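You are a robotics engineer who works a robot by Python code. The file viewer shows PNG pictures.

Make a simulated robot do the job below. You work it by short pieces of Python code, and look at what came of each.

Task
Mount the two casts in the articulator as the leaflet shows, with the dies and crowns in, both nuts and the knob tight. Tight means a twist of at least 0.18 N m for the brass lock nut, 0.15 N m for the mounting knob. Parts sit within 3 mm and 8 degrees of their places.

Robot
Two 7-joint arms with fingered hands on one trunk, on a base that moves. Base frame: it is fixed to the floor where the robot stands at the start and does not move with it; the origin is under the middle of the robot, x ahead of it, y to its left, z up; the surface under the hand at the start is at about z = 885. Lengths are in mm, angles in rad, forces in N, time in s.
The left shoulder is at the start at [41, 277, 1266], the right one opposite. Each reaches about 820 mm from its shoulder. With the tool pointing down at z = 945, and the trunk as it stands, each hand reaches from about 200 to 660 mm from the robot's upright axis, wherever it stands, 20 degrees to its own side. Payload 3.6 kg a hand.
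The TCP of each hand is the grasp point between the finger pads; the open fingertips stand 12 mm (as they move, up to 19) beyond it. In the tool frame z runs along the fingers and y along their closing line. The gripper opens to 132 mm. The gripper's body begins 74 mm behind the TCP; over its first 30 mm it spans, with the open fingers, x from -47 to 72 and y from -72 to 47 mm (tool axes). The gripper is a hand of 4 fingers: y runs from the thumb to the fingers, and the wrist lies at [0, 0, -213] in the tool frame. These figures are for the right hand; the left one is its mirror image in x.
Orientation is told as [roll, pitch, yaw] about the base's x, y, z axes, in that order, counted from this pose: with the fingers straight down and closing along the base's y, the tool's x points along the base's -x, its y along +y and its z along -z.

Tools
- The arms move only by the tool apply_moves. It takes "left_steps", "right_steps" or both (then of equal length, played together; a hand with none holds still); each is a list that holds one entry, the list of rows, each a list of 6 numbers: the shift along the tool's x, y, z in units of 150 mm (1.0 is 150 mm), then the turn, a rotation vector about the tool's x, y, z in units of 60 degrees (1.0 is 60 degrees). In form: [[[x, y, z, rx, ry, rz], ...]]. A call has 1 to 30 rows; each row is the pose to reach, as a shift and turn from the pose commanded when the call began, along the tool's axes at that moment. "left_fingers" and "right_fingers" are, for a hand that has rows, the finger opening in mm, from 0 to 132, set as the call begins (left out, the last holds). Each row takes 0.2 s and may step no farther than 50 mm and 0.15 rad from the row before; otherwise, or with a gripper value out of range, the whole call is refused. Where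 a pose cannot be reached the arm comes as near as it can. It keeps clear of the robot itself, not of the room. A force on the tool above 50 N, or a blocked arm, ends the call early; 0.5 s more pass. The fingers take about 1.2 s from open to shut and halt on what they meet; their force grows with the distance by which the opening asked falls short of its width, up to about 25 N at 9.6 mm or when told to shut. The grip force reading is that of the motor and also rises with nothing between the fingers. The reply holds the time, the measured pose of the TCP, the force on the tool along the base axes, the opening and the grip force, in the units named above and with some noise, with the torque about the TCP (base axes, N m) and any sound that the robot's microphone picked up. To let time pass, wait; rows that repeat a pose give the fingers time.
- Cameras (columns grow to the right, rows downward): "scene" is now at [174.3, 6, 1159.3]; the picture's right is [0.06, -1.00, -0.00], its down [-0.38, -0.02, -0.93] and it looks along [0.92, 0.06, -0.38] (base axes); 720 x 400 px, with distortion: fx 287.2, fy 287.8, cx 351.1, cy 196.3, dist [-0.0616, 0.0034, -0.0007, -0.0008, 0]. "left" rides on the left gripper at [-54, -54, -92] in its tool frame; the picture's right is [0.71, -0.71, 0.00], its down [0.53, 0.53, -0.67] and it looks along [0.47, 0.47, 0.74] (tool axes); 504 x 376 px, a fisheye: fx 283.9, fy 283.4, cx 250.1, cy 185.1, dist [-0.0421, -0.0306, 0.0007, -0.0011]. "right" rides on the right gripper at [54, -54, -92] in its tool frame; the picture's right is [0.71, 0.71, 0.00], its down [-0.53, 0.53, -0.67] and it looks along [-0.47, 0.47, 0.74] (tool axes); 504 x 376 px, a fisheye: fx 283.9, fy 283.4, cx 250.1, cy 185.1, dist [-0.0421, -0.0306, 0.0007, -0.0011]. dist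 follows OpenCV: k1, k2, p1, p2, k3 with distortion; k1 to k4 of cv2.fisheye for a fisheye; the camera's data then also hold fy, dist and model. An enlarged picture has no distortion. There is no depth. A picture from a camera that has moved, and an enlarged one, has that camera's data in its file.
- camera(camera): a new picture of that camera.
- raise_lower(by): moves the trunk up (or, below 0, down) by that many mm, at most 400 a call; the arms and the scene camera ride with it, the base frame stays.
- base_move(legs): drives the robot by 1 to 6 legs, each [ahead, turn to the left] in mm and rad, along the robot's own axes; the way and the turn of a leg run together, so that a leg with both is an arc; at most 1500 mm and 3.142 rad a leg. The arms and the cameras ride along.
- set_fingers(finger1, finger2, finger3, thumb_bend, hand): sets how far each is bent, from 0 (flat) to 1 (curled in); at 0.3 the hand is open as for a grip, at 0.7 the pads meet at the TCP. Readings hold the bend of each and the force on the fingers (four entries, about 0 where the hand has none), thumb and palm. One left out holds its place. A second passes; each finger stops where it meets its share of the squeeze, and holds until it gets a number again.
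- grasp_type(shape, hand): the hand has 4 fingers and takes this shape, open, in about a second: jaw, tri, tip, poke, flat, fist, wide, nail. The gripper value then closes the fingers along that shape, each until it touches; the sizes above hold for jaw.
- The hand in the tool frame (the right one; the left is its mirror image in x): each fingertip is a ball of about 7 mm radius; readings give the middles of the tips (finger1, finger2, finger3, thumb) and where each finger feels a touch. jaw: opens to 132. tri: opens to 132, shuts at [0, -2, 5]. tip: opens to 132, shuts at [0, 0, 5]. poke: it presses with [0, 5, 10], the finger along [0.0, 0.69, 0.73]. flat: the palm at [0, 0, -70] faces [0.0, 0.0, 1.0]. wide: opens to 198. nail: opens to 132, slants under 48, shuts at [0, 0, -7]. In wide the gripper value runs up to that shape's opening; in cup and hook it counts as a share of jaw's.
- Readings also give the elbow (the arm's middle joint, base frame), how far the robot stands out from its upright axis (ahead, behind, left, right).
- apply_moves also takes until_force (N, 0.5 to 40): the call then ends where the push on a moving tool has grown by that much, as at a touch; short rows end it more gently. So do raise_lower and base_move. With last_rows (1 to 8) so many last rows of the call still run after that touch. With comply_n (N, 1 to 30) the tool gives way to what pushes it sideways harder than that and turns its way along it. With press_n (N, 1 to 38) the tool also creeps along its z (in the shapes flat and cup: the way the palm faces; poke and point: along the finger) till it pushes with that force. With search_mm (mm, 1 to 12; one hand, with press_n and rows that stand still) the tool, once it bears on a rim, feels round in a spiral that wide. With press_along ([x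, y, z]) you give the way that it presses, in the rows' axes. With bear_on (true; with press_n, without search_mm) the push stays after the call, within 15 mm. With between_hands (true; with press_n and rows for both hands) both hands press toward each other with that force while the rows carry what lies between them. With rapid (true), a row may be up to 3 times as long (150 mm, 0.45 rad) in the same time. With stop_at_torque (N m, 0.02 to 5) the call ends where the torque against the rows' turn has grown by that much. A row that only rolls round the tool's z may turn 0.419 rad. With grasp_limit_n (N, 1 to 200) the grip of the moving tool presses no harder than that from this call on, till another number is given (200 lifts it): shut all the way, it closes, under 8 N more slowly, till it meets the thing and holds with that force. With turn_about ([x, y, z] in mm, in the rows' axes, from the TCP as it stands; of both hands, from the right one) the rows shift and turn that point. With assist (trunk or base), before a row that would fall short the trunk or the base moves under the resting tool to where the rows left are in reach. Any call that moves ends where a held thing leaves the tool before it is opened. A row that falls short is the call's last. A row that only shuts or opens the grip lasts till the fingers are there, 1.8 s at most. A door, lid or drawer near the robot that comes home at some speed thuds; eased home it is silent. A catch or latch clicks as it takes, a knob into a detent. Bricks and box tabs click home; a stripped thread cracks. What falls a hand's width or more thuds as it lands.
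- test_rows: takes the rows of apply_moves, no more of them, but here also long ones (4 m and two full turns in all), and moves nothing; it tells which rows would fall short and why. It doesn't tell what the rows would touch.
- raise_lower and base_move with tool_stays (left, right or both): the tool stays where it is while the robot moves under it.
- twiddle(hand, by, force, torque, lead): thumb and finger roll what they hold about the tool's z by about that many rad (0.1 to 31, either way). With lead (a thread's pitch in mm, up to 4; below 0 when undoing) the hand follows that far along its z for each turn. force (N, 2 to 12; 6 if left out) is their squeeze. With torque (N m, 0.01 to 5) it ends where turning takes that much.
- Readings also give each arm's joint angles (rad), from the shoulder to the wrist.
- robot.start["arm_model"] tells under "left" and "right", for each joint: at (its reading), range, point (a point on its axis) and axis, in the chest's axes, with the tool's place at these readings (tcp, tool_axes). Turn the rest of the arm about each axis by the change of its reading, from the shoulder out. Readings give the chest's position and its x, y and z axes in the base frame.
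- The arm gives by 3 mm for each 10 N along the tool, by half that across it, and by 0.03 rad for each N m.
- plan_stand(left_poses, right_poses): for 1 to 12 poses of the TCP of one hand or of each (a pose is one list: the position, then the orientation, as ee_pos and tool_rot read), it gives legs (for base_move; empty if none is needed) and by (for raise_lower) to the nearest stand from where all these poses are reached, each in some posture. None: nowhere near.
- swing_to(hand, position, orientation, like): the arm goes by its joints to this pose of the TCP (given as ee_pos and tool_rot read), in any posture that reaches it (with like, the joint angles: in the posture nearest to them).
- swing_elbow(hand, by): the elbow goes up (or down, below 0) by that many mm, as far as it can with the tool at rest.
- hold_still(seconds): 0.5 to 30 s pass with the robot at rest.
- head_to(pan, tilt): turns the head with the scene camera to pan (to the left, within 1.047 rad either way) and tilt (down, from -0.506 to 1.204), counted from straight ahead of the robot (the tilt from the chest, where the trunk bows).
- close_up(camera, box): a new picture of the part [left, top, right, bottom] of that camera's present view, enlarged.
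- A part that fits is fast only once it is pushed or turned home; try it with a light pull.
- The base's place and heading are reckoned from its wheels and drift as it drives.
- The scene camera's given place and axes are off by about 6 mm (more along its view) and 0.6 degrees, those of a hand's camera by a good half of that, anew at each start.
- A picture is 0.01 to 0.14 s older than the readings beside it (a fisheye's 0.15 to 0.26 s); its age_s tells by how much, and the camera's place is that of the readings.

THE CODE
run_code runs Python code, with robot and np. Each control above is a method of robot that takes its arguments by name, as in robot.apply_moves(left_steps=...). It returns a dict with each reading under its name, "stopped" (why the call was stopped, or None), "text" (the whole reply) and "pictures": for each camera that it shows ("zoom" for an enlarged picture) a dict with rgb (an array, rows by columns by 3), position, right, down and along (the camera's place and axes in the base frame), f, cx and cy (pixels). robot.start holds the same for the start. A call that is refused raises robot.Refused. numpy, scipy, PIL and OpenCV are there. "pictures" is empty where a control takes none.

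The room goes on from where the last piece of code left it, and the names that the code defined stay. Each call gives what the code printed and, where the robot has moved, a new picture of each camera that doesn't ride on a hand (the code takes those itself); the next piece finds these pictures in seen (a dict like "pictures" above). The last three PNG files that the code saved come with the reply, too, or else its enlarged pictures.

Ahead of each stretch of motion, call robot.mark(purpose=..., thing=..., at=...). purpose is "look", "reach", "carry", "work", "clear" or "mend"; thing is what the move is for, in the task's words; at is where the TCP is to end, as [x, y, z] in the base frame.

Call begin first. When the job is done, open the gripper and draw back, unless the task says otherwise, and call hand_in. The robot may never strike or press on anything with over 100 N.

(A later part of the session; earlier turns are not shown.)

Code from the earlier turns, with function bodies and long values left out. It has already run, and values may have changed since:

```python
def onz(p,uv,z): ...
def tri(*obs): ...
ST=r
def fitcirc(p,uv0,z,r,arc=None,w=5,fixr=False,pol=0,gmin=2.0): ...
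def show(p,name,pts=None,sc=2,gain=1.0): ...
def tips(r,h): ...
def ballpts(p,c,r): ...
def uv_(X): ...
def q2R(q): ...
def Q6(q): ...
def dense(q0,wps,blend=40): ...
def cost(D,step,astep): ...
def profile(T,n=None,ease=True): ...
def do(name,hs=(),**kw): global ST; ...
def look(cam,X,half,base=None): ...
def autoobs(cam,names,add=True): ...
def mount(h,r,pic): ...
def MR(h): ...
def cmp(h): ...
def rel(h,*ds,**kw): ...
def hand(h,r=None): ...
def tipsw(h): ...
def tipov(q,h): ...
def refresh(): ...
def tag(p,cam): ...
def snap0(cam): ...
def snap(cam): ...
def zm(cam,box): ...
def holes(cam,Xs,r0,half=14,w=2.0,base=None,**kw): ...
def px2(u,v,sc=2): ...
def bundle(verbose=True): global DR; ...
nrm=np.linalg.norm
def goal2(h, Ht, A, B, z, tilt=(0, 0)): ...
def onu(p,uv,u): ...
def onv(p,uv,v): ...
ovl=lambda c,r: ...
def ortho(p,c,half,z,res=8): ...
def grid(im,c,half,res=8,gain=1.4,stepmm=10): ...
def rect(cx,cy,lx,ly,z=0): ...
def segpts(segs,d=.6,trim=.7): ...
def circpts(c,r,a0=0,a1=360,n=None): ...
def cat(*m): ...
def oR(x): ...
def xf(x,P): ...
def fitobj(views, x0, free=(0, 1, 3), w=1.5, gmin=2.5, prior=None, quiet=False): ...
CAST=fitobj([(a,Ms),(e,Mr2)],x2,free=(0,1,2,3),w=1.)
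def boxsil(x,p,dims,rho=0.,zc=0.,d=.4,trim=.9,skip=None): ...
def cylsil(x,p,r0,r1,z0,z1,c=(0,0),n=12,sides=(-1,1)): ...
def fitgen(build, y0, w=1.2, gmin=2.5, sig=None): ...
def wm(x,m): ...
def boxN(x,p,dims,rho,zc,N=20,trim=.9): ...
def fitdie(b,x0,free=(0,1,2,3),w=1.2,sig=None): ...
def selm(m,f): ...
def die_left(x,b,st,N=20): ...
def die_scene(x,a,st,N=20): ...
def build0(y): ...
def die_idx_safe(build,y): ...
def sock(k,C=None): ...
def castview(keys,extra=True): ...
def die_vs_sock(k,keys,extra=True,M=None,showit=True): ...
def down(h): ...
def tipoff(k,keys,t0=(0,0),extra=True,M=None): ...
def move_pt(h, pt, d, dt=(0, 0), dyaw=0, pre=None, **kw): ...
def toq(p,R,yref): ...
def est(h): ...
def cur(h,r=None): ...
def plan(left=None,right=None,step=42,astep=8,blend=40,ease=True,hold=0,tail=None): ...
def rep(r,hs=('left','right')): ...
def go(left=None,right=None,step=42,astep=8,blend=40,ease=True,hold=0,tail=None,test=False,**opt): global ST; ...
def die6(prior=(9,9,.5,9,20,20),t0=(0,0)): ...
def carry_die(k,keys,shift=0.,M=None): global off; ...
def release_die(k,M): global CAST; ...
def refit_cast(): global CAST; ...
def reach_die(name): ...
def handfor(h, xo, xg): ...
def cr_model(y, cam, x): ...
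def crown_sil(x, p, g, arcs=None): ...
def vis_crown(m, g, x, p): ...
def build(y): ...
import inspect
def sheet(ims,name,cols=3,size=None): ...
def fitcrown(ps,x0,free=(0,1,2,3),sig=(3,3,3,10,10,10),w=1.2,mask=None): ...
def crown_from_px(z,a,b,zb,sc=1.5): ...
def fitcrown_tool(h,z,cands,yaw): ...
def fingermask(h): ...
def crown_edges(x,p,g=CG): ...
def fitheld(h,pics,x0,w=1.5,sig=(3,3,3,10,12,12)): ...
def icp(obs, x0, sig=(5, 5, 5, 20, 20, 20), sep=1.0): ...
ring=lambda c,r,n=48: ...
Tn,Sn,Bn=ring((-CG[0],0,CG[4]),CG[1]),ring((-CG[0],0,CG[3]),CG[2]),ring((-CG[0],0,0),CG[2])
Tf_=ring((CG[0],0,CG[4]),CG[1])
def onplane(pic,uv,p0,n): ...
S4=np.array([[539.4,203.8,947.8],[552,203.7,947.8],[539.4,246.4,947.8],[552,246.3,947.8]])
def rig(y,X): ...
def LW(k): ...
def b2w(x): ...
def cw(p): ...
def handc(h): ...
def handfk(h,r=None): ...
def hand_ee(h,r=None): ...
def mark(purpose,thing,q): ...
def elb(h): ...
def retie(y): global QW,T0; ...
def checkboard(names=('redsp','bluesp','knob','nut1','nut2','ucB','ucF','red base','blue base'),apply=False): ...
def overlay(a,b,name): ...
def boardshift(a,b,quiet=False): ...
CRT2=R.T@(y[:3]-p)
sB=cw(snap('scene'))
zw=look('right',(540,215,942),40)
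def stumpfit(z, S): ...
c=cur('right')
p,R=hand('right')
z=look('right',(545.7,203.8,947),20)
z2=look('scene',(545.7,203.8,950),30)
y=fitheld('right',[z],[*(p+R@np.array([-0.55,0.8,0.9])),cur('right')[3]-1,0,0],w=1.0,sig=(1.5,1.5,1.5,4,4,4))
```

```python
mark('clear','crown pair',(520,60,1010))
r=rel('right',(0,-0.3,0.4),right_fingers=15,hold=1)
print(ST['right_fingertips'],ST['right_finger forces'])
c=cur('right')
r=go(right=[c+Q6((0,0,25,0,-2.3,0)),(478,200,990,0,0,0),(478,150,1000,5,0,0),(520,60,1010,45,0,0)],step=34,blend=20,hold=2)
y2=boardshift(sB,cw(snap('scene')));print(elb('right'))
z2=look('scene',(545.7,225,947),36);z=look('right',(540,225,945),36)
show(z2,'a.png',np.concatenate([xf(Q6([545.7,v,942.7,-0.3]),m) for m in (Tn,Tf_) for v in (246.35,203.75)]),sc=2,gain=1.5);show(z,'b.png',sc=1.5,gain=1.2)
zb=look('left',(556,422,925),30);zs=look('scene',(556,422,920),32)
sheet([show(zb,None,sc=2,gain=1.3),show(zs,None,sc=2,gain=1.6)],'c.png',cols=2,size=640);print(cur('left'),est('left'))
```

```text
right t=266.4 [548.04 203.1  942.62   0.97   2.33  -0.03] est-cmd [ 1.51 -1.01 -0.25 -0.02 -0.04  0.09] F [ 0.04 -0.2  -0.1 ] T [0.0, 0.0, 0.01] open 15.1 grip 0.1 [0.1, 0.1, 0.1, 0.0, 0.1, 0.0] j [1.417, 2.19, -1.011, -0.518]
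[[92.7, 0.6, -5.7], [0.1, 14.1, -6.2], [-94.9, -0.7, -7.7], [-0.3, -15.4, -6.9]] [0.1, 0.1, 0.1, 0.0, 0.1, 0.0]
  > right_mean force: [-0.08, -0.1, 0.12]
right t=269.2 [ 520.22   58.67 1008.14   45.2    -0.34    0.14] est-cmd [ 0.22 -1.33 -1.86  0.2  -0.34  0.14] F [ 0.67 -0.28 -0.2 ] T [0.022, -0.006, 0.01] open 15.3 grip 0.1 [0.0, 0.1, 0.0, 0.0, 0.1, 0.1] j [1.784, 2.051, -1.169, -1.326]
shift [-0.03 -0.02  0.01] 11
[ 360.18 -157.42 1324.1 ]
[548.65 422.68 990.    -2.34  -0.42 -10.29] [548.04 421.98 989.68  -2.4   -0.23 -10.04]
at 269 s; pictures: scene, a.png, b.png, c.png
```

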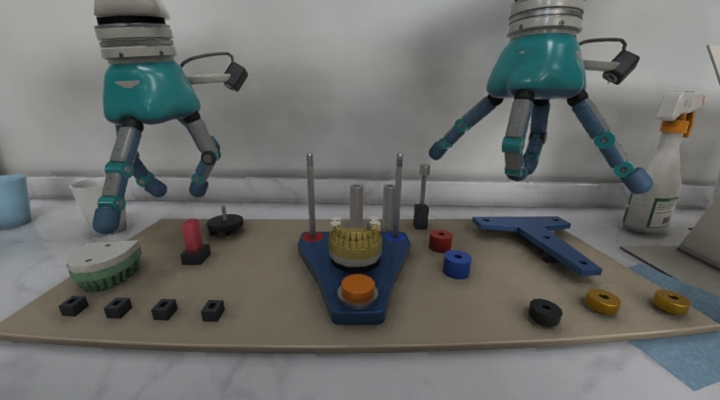

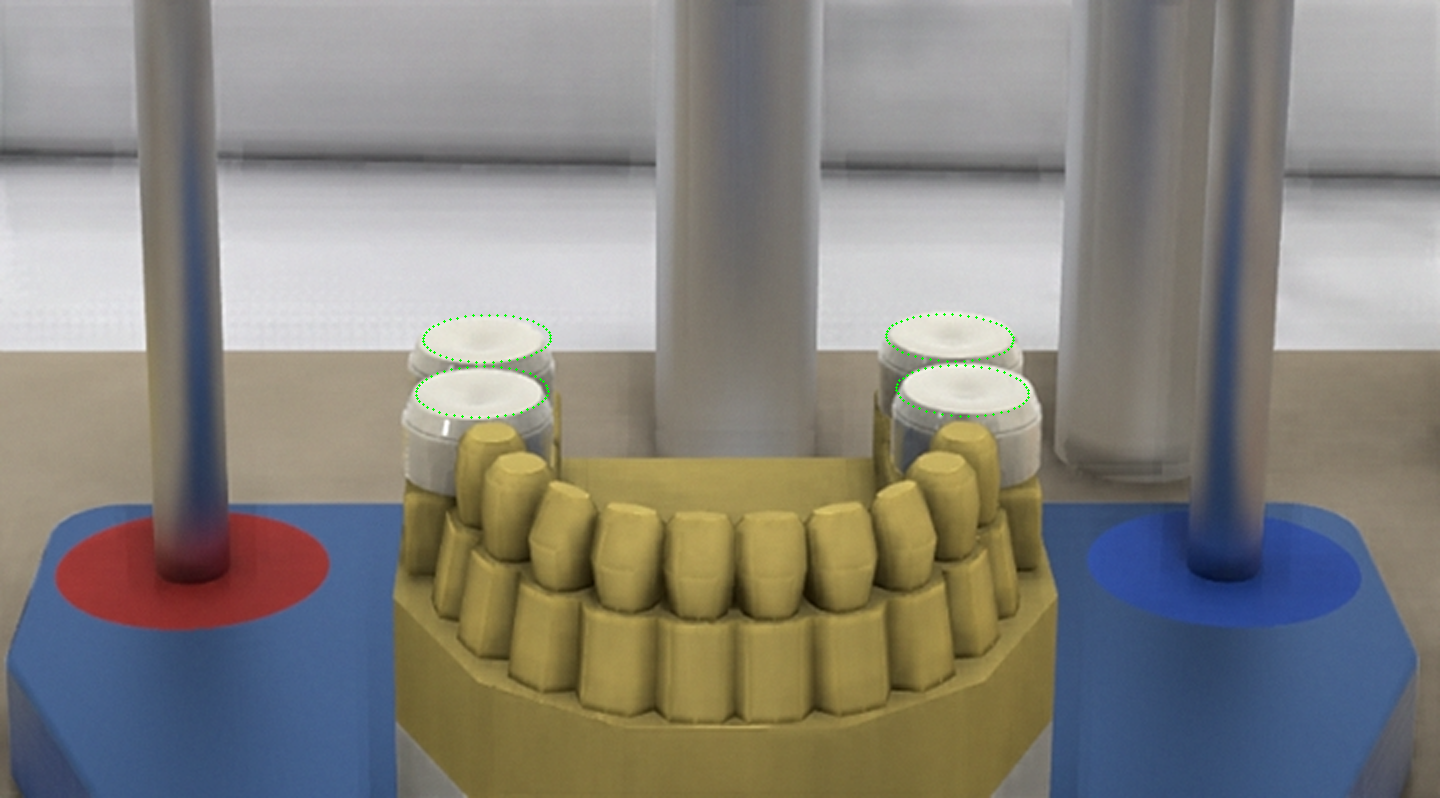

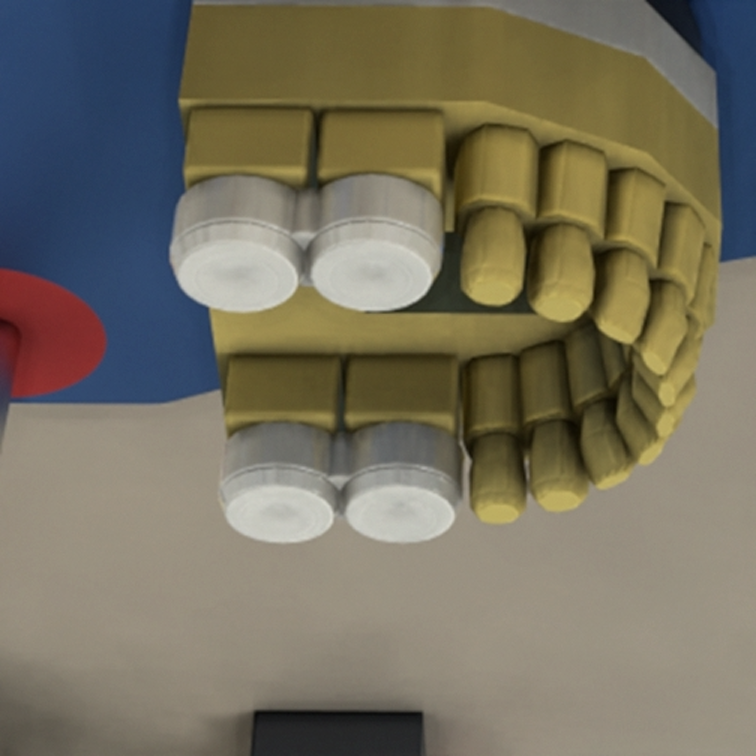

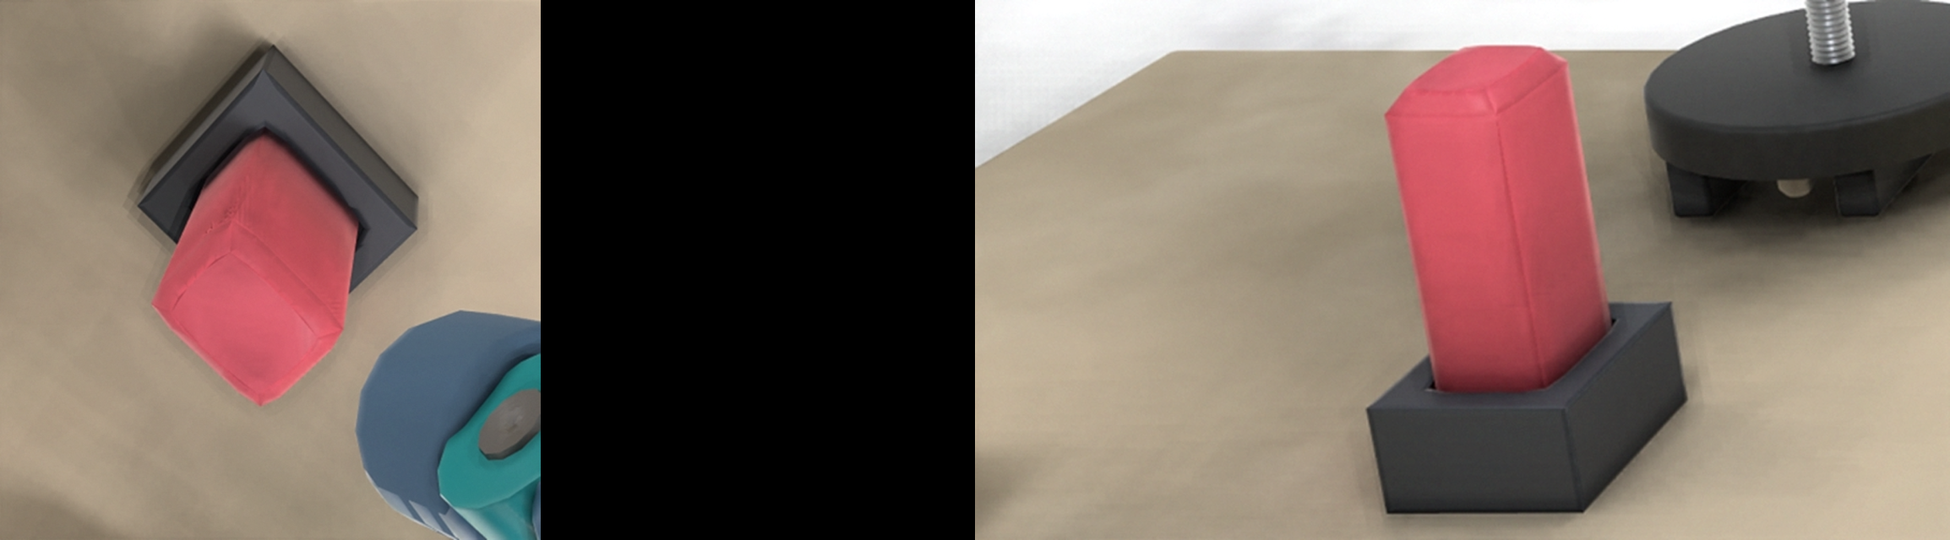

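```python
fl=540/zb['rgb'].shape[0];fs=540/zs['rgb'].shape[0]
L_=lambda x,y:np.array([x,y])/fl
S_=lambda x,y:np.array([x-975,y])/fs
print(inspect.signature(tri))
def tr2(a,b):
    o1,o2=zb['position'],zs['position'];d1=onz(zb,a,900)-o1;d2=onz(zs,b,900)-o2;d1/=nrm(d1);d2/=nrm(d2)
    t=np.linalg.lstsq(np.c_[d1,-d2],o2-o1,rcond=None)[0];P1,P2=o1+t[0]*d1,o2+t[1]*d2;return (P1+P2)/2,nrm(P1-P2)
for n,a,b in (('A',(237,222),(1568,63)),('C',(261,405),(1385,115)),('D',(345,329),(1498,115)),('hA',(266,68),(1672,303)),('hD',(417,229),(1565,409))):
    print(n,*tr2(L_(*a),S_(*b)))
zsh=tr2(L_(345,329),S_(1498,115))[0][2]
print('B',onz(zb,L_(152,304),zsh));print('top',tr2(L_(324,323),S_(1490,93)))
```

```text
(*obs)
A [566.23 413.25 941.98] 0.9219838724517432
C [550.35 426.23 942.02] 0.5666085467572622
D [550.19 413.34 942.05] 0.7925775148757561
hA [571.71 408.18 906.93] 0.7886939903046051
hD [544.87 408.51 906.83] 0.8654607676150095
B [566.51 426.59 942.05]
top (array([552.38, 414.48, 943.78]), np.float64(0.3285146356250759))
at 269 s; pictures: none, as the robot has not moved
```

```python
BB=Q6([558.3,419.85,942.0,-0.3])
q=np.array([557.6,420.2,941,-0.3,0,-10]);mark('reach','bite block',q)
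r=go(left=[(556,420.6,965,-0.5,0,-10),q],step=16,blend=10,hold=2)
print(ST['left_fingertips'],tipsw('left'))
zb=look('left',(558,420,935),28);zs=look('scene',(558,420,930),36)
BM=segpts(rect(0,0,16.1,13.1)+[((a,b,0),(a,b,-30)) for a in (-8.05,8.05) for b in (-6.55,6.55)])
sheet([show(zb,None,np.r_[xf(BB,BM[0])],sc=2,gain=1.3),show(zs,None,np.r_[xf(BB,BM[0]),tipov(zs,'left')],sc=2,gain=1.6)],'c.png',cols=2,size=640)
```

```text
> left_mean force: [0.28, -0.15, -0.01]
left t=270.7 [557.19 420.24 940.32  -0.26   0.14  -9.74] est-cmd [-0.41  0.04 -0.68  0.04  0.14  0.26] F [-0.27  0.35  0.3 ] T [-0.004, -0.031, 0.0] open 27.6 grip 0.1 [0.1, 0.0, 0.0, 0.1, 0.1, 0.0] j [1.857, -1.744, 1.473, -0.349]
[[-96.6, 0.7, -10.3], [-0.2, 21.4, 4.6], [97.4, -0.1, -10.2], [0.4, -20.4, 4.8]] [[650.66 420.45 966.81]
 [558.26 441.65 935.89]
 [459.47 420.58 933.89]
 [557.52 399.86 935.45]]
at 271 s; pictures: scene, c.png
```

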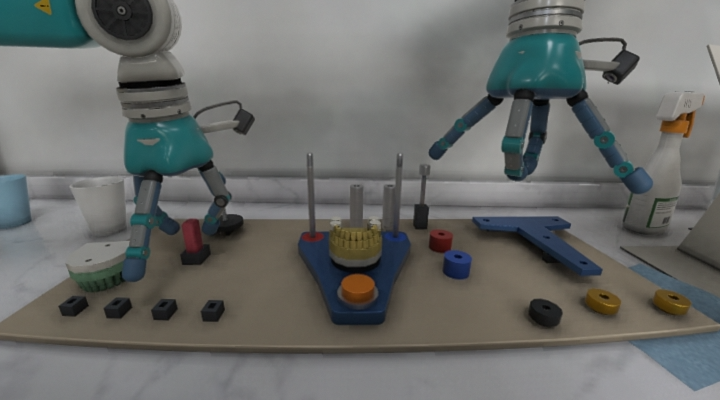

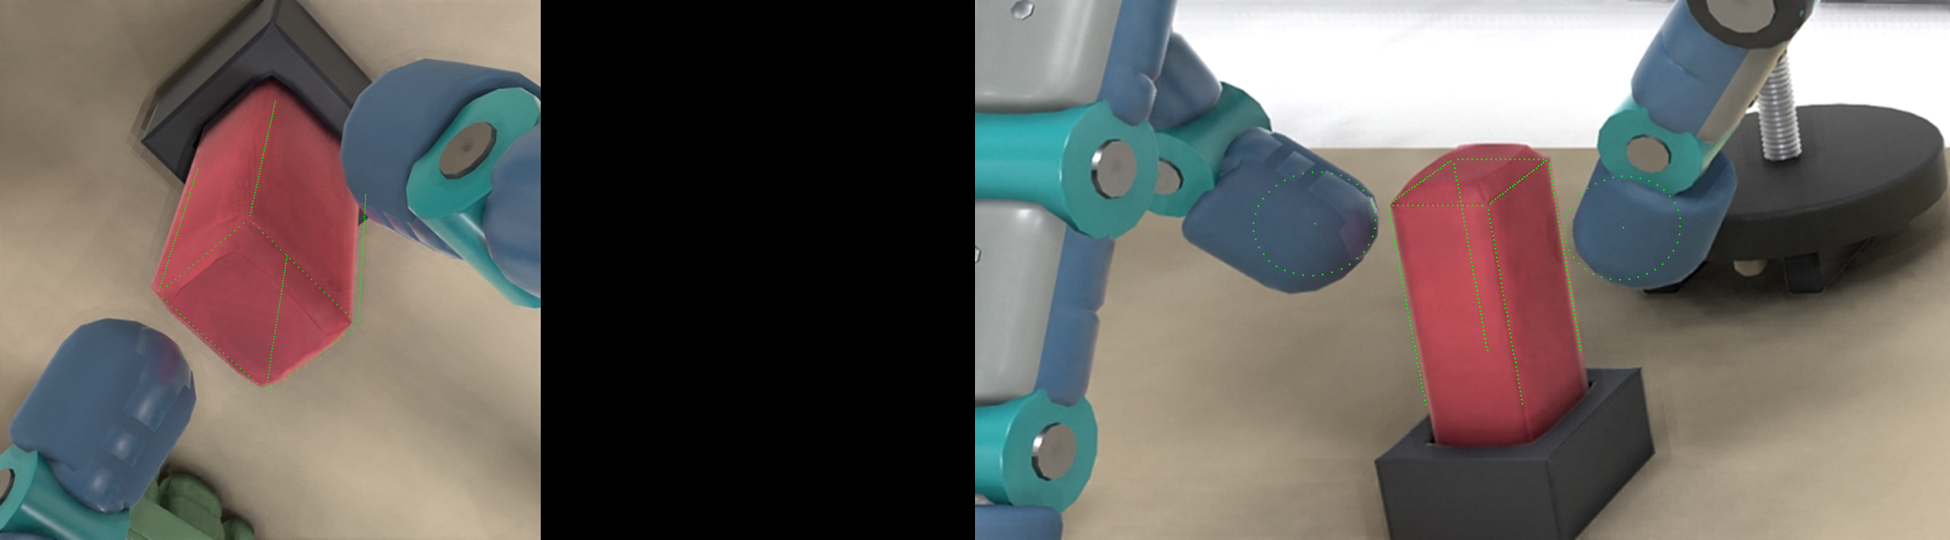

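```python
r=rel('left',(0,0,0),left_fingers=0,grasp_limit_n=7,hold=4)
print(ST['left_fingertips'],ST['left_finger forces'])
if ST['left_finger_force']<3: r=do('hold_still',('left',),seconds=0.5)
mark('carry','bite block',(533,225.3,968))
r=rel('left',(0,0,50),step=14,hold=2)
print(ST['left_fingertips'],ST['left_finger forces'],ST.get('left_touch'))
p,R=hand('left');zb=look('left',p-[0,0,20],34);zs=look('scene',p-[0,0,20],36)
x0=BB+Q6((0,0,50));BM2=segpts(rect(0,0,16.1,13.1)+[((a,b,0),(a,b,-44)) for a in (-8.05,8.05) for b in (-6.55,6.55)]+rect(0,0,16.1,13.1,-44))
sheet([show(zb,None,np.r_[xf(x0,BM2[0])],sc=2,gain=1.3),show(zs,None,np.r_[xf(x0,BM2[0])],sc=2,gain=1.6)],'c.png',cols=2,size=640)
```

```text
> left_mean force: [-0.05, -0.01, 0.02]
  > left_touch: [-, [-0.1, 7.8, 4.7], -, [0.7, -6.3, 5.7]]
left t=273.0 [556.83 420.06 940.44  -0.3    0.12  -9.71] est-cmd [-0.77 -0.14 -0.56  0.    0.12  0.29] F [-0.45 -0.29 -0.5 ] T [-0.014, 0.018, -0.01] open 8.3 grip 7.2 [0.0, 6.8, 0.0, 0.0, 7.0, 0.1] j [1.859, -1.742, 1.473, -0.349]
[[-77.6, -0.8, 3.1], [-0.5, 12.2, 4.7], [78.6, 0.0, 3.1], [0.3, -10.2, 5.3]] [0.0, 6.8, 0.0, 0.0, 7.0, 0.1]
  > left_mean force: [-0.11, 0.19, -0.26]
  > left_touch: [-, [0.1, 7.9, 5.5], -, [0.1, -6.2, 4.9]]
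left t=274.5 [556.23 418.84 991.84  -0.31   0.12  -9.67] est-cmd [-1.37 -1.36  0.84 -0.01  0.12  0.33] F [-0.1  -0.53 -0.1 ] T [0.008, 0.012, 0.02] open 9.6 grip 6.7 [0.0, 6.8, 0.0, 0.0, 6.9, 0.0] j [1.854, -1.646, 1.553, -0.363]
[[-75.9, 0.3, 4.1], [-0.5, 12.2, 4.7], [74.7, -0.2, 3.9], [0.3, -10.2, 5.3]] [0.0, 6.8, 0.0, 0.0, 6.9, 0.0] [None, [0.1, 7.9, 5.5], None, [0.1, -6.2, 4.9]]
at 275 s; pictures: scene, c.png
```

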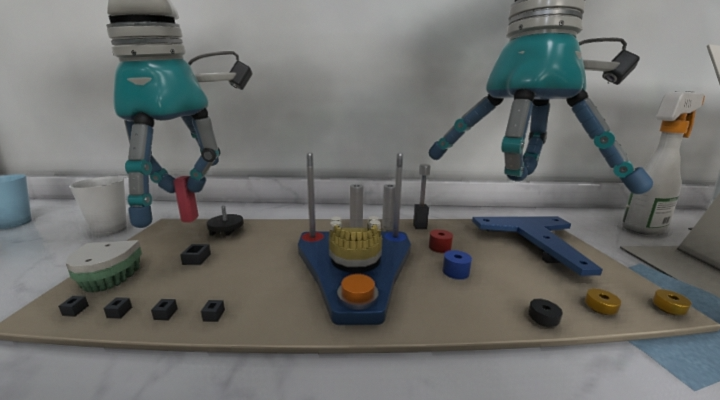

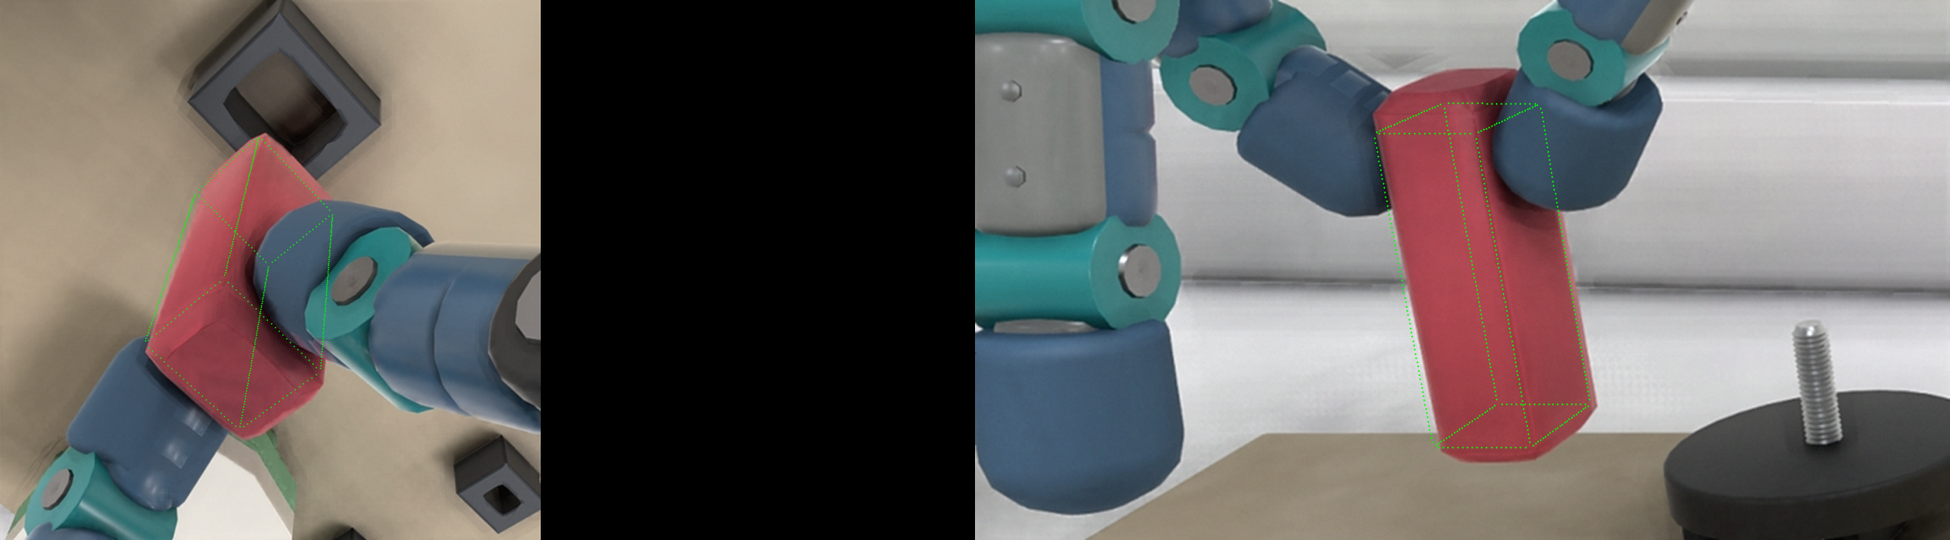

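```python
r=go(left=[(548,385,1036,-0.3,0,-10),(533,262,1036,-0.3,0,-10),(533,225.5,1025,-0.3,0,-10),(533,225.5,995,-0.3,0,-10)],step=38,blend=25,hold=2)
print(ST['left_fingertips'],ST['left_finger forces'])
p,R=hand('left');zb=look('left',p-[0,0,35],36);zs=look('scene',p-[0,0,28],36);zr=look('right',p-[0,0,30],40)
x0=Q6([*(p+[1.5,0.7,1.3]),-0.3]);BM2=segpts(rect(0,0,16.1,13.1)+[((a,b,0),(a,b,-46)) for a in (-8.05,8.05) for b in (-6.55,6.55)]+rect(0,0,16.1,13.1,-46))
SK=segpts(rect(0,0,18.6,14.8));pts=np.r_[xf(x0,BM2[0]),xf(CAST,SK[0])]
show(zb,'a.png',pts,sc=2,gain=1.3);show(zs,'b.png',pts,sc=2,gain=1.5);show(zr,'c.png',pts,sc=2,gain=1.3)
```

```text
> left_mean force: [0.43, -0.22, -0.44]
  > left_touch: [-, [-0.8, 8.0, 5.3], -, [0.3, -5.4, 4.8]]
left t=276.6 [532.23 224.1  993.69  -0.25   0.23  -9.73] est-cmd [-0.77 -1.4  -1.31  0.05  0.23  0.27] F [-0.56  1.32  0.  ] T [-0.031, 0.004, 0.0] open 9.6 grip 7.3 [0.0, 6.9, 0.0, 0.0, 6.9, 0.0] j [1.543, -1.669, 1.588, -0.105]
[[-75.9, 0.3, 4.1], [-0.5, 12.2, 4.7], [74.7, -0.2, 3.9], [0.3, -10.2, 5.3]] [0.0, 6.9, 0.0, 0.0, 6.9, 0.0]
at 277 s; pictures: scene, a.png, b.png, c.png
```

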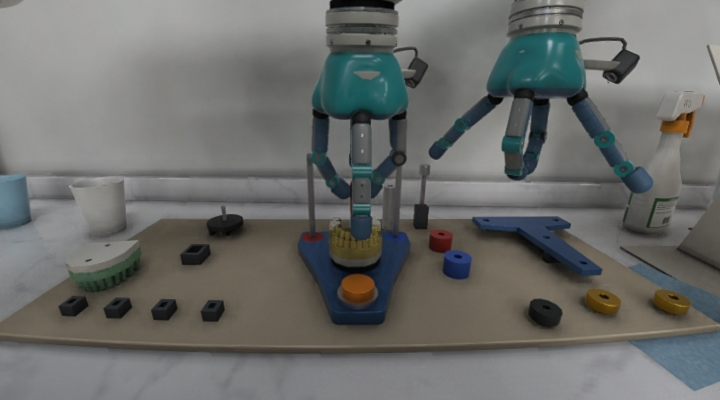

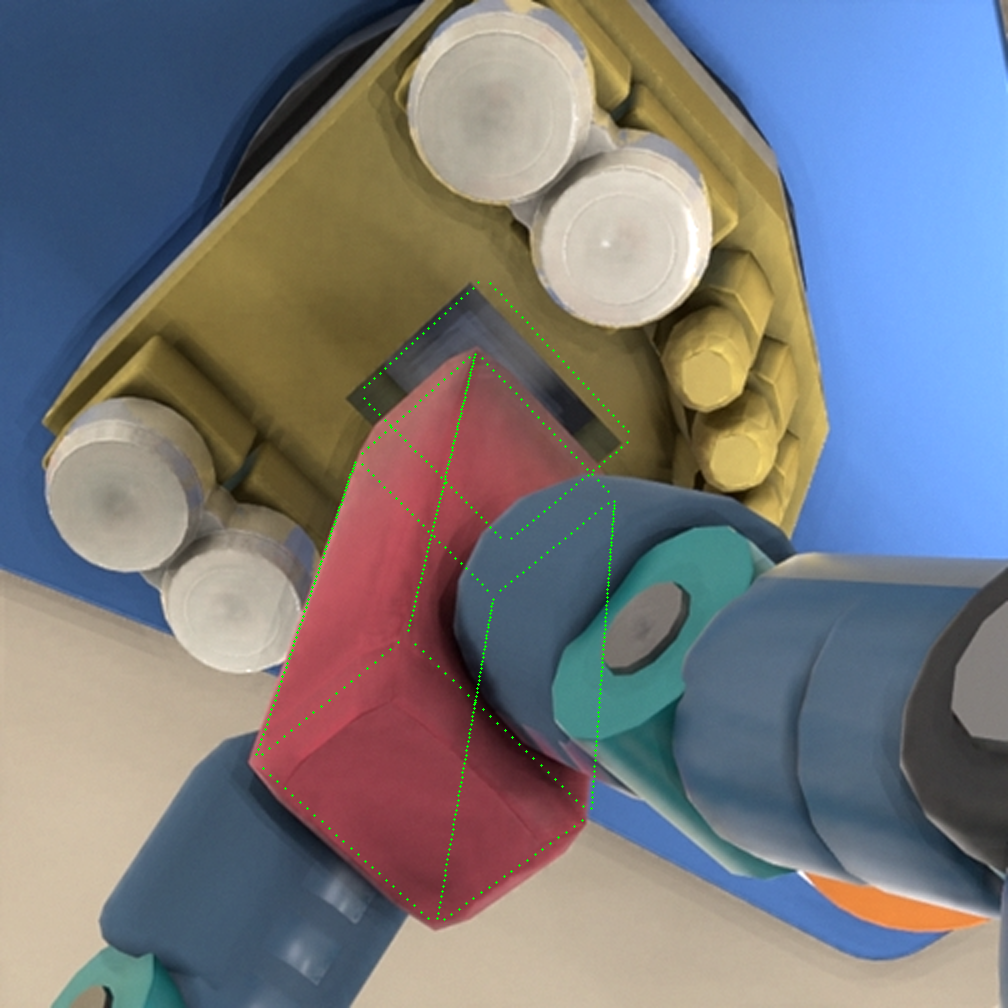

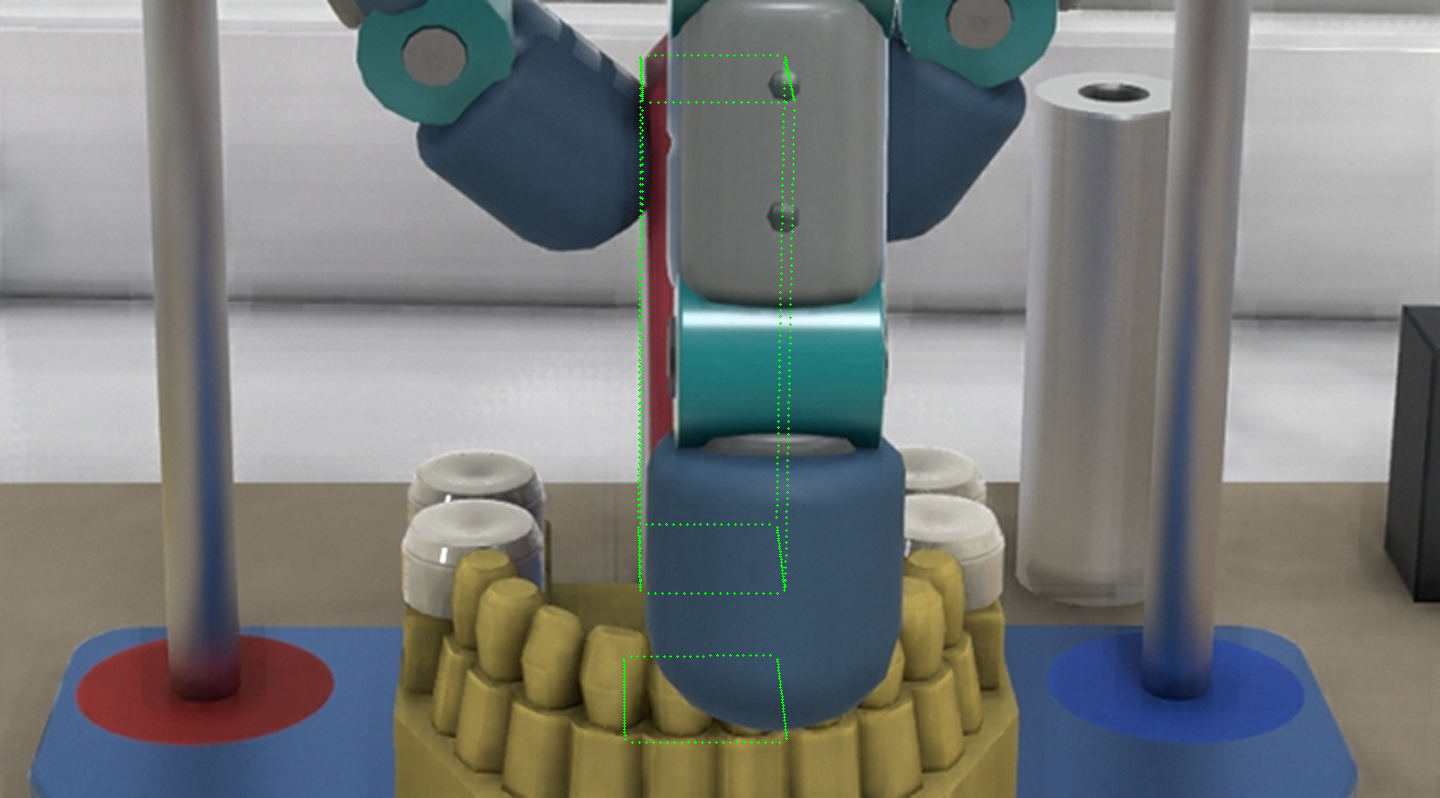

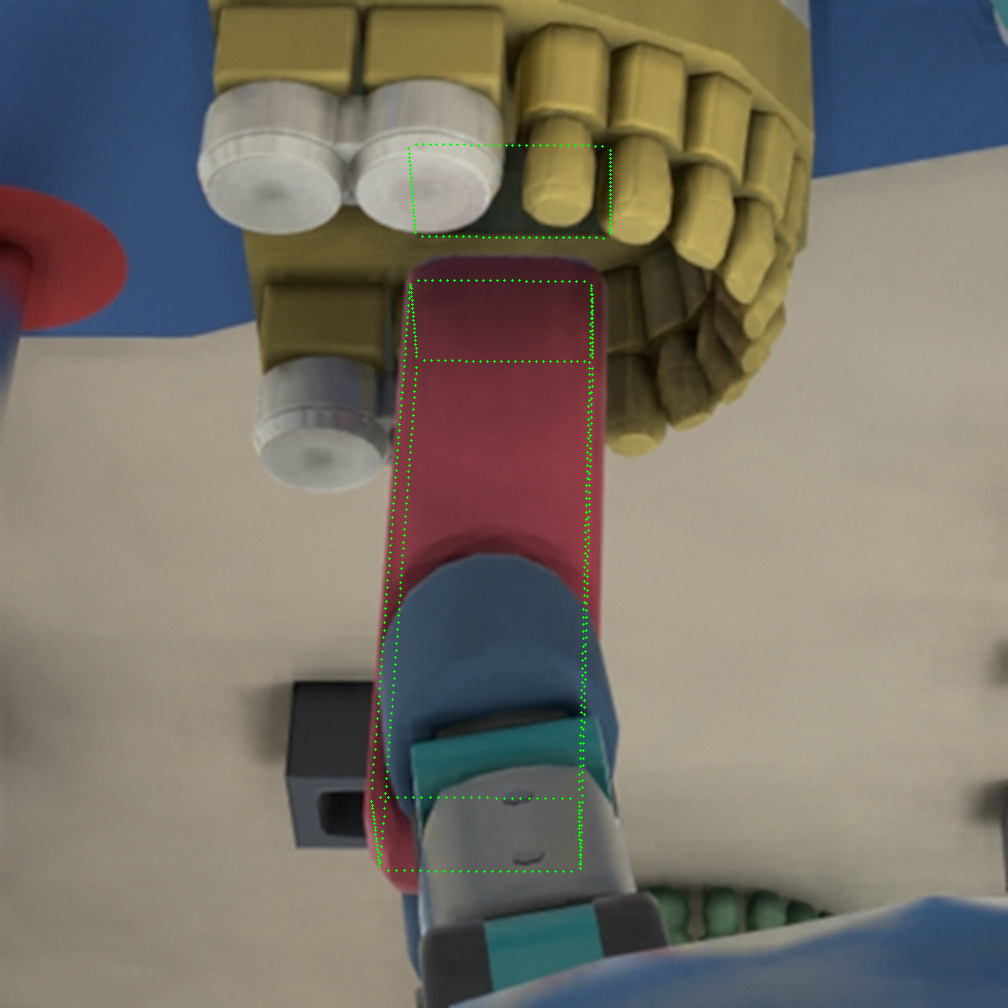

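```python
c=cur('left')
r=go(left=[c+Q6((0.2,1.4,-7)),c+Q6((0.2,1.4,-20))],step=5,blend=2,tail=[2,2,2,2,2],until_force=3)
print(ST['left_fingertips'],ST['left_finger forces'])
p,R=hand('left');zb=look('left',p-[0,0,25],36);zr=look('right',p-[0,0,20],40)
x0=Q6([*(p+[1.5,0.7,1.3]),-0.3]);pts=np.r_[xf(x0,BM2[0]),xf(CAST,SK[0])]
show(zb,'a.png',pts,sc=2,gain=1.3);show(zr,'c.png',pts,sc=2,gain=1.3)
```

```text
STOPPED: stopped in row 11 (left hand): the force on the tool changed by as much as was asked; the commanded pose now lies on the row's line, as far along as the tool got
  > left_touch: [-, [0.1, 7.2, 4.9], -, [0.5, -5.8, 5.0]]
left t=279.4 [531.66 226.12 969.3   -0.3    0.19  -9.69] est-cmd [-1.54 -0.78  4.3  -0.    0.19  0.31] F [0.86 0.27 1.  ] T [0.006, 0.022, 0.02] open 10.2 grip 6.9 [0.1, 7.4, 0.0, 0.1, 7.7, 0.0] j [1.555, -1.703, 1.555, -0.098]
[[-75.9, 0.3, 4.1], [-0.5, 12.2, 4.7], [74.7, -0.2, 3.9], [-0.2, -12.0, 5.2]] [0.1, 7.4, 0.0, 0.1, 7.7, 0.0]
at 279 s; pictures: scene, a.png, c.png
```

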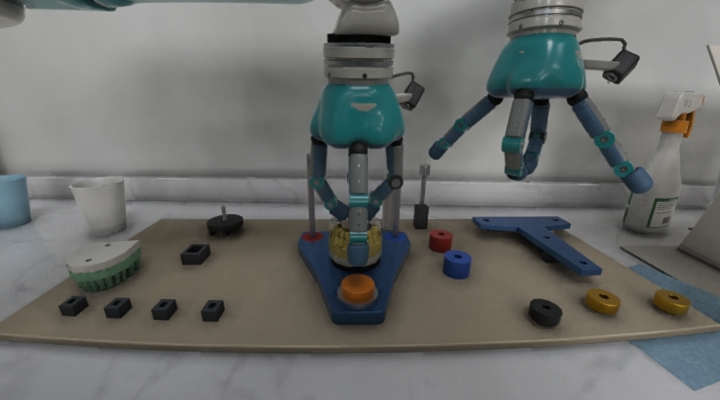

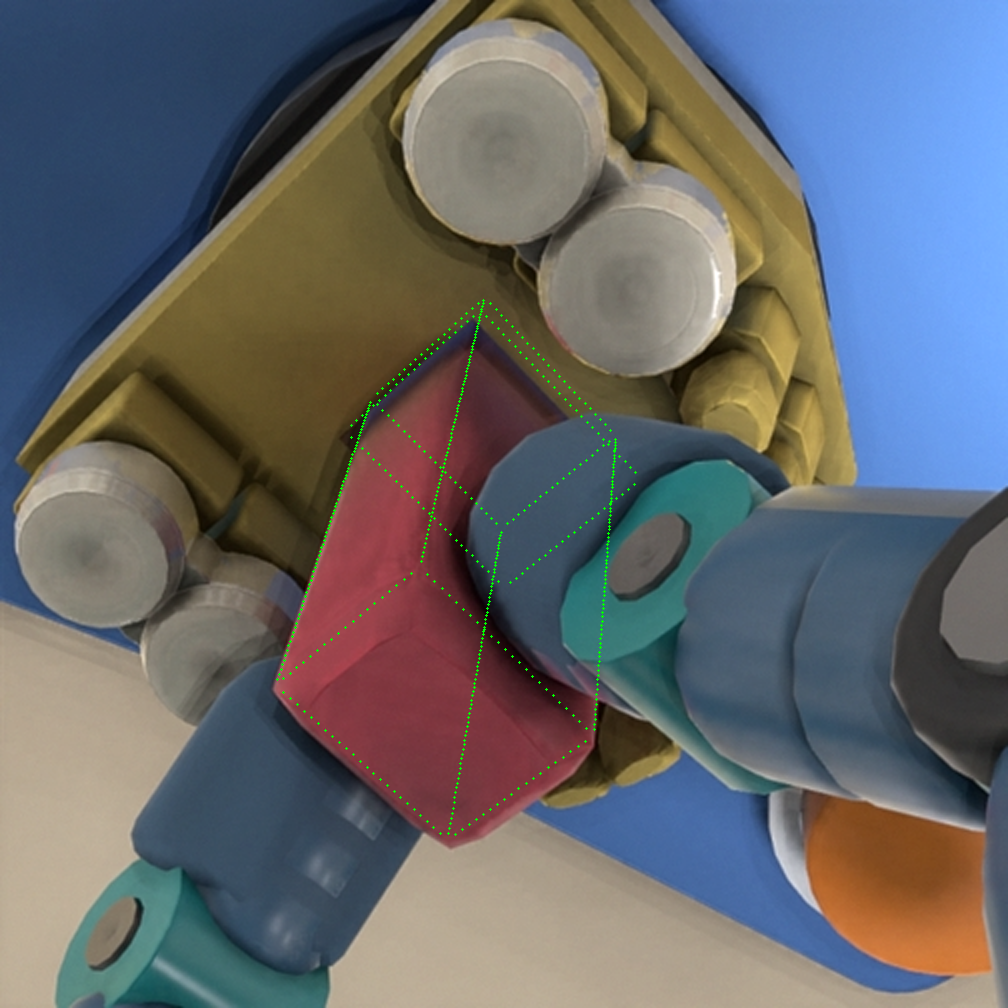

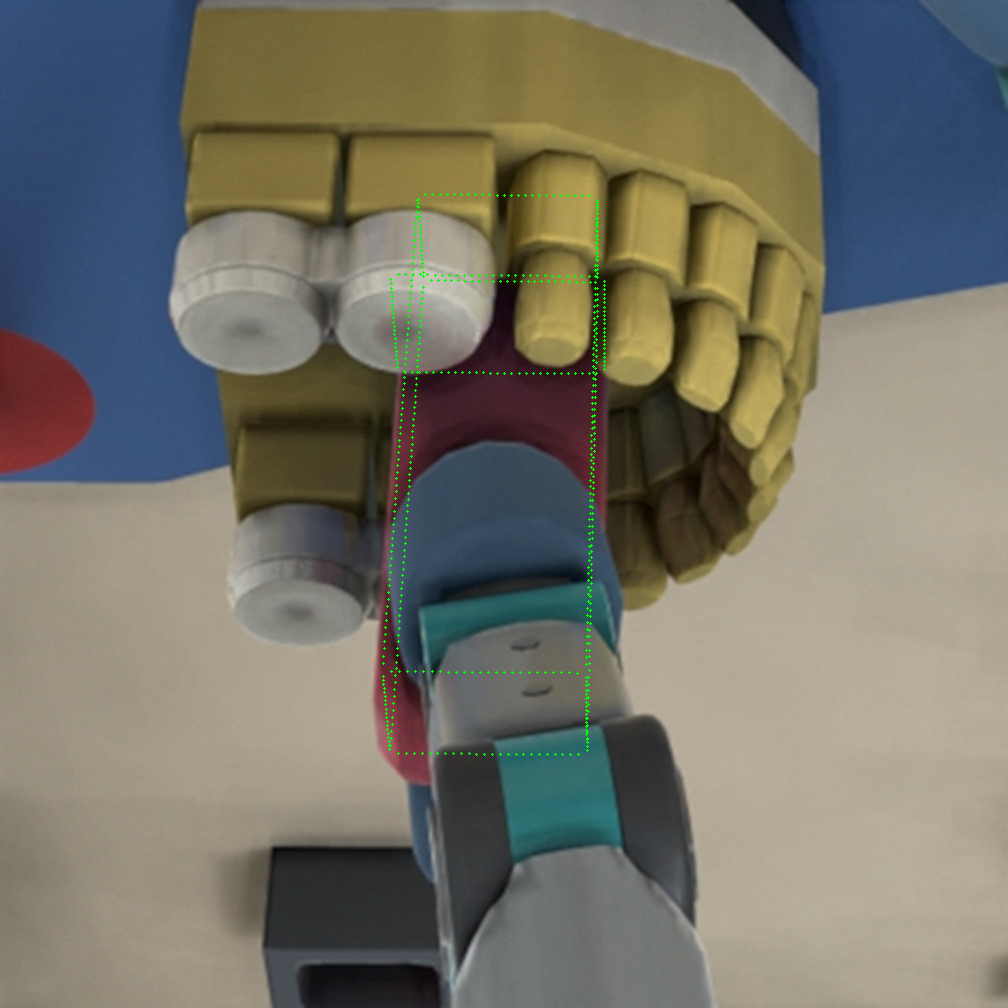

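```python
mark('clear','bite block',(533,240,1036))
r=rel('left',(0.5,-0.5,0),left_fingers=24,hold=1)
c=cur('left')
UC=(LW('ucB')+LW('ucF'))/2;d=LW('ucB')-LW('ucF');UY=np.degrees(np.arctan2(d[1],d[0]));print(UC,UY)
r=go(left=[c+Q6((0,0,30)),(525,235,1036,0,0,-8)],step=30,blend=15)
mark('reach','upper cast',(UC[0],UC[1],925))
r=go(left=[(520,340,1036,4,0,-5),(UC[0],UC[1]-10,1000,UY,0,0),(UC[0]+1.5,UC[1],975,UY,0,0)],step=42,blend=40)
r=do('grasp_type',('left',),hand='left',shape='jaw')
zs=look('scene',(533,225,950),36);zr=look('right',(533,225,955),40)
xb=Q6([533.5,225.4,970.6,-0.3]);BM3=segpts(rect(0,0,17.6,13.8)+[((a,b,0),(a,b,-30)) for a in (-8.8,8.8) for b in (-6.9,6.9)])
show(zs,'a.png',xf(xb,BM3[0]),sc=2,gain=1.5);show(zr,'b.png',xf(xb,BM3[0]),sc=1.5,gain=1.3)
zb=look('left',UC-[0,0,8],50);show(zb,'c.png',np.concatenate([ring(LW(k),3,16) for k in ('ucB','ucF')]),sc=2,gain=1.2)
```

```text
left t=281.1 [533.18 225.13 969.99  -0.28   0.15  -9.68] est-cmd [ 1.02 -0.49  0.69  0.02 -0.03  0.01] F [0.65 0.33 0.2 ] T [-0.008, -0.012, 0.02] open 23.6 grip 0.0 [0.0, 0.0, 0.0, 0.1, 0.0, 0.0] j [1.548, -1.703, 1.555, -0.101]
[510.35 499.63 926.98] 9.258574065256894
left t=282.3 [ 525.42  234.14 1035.26   -0.32   -0.     -8.16] est-cmd [ 0.42 -0.86 -0.74 -0.32 -0.   -0.16] F [ 0.02 -0.61  0.4 ] T [0.0, 0.0, -0.02] open 23.6 grip 0.2 [0.0, 0.0, 0.0, 0.0, 0.1, 0.0] j [1.555, -1.58, 1.655, -0.122]
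left t=284.4 [512.79 498.37 974.8    9.11  -0.07  -0.06] est-cmd [ 0.94 -1.26 -0.2  -0.15 -0.07 -0.06] F [-0.27  0.35  1.2 ] T [0.032, 0.047, 0.0] open 23.6 grip 0.0 [0.0, 0.0, 0.0, 0.1, 0.0, 0.0] j [1.939, -1.508, 1.59, -0.347]
left t=285.3 [512.93 498.18 974.96   9.13  -0.07  -0.07] est-cmd [ 1.08 -1.45 -0.04 -0.13 -0.07 -0.07] F [-0.39 -0.08 -0.2 ] T [-0.022, -0.045, 0.05] open 131.6 grip 0.0 [0.1, 0.0, 0.0, 0.0, 0.0, 0.0] j [1.939, -1.508, 1.59, -0.346]
at 285 s; pictures: scene, a.png, b.png, c.png
```

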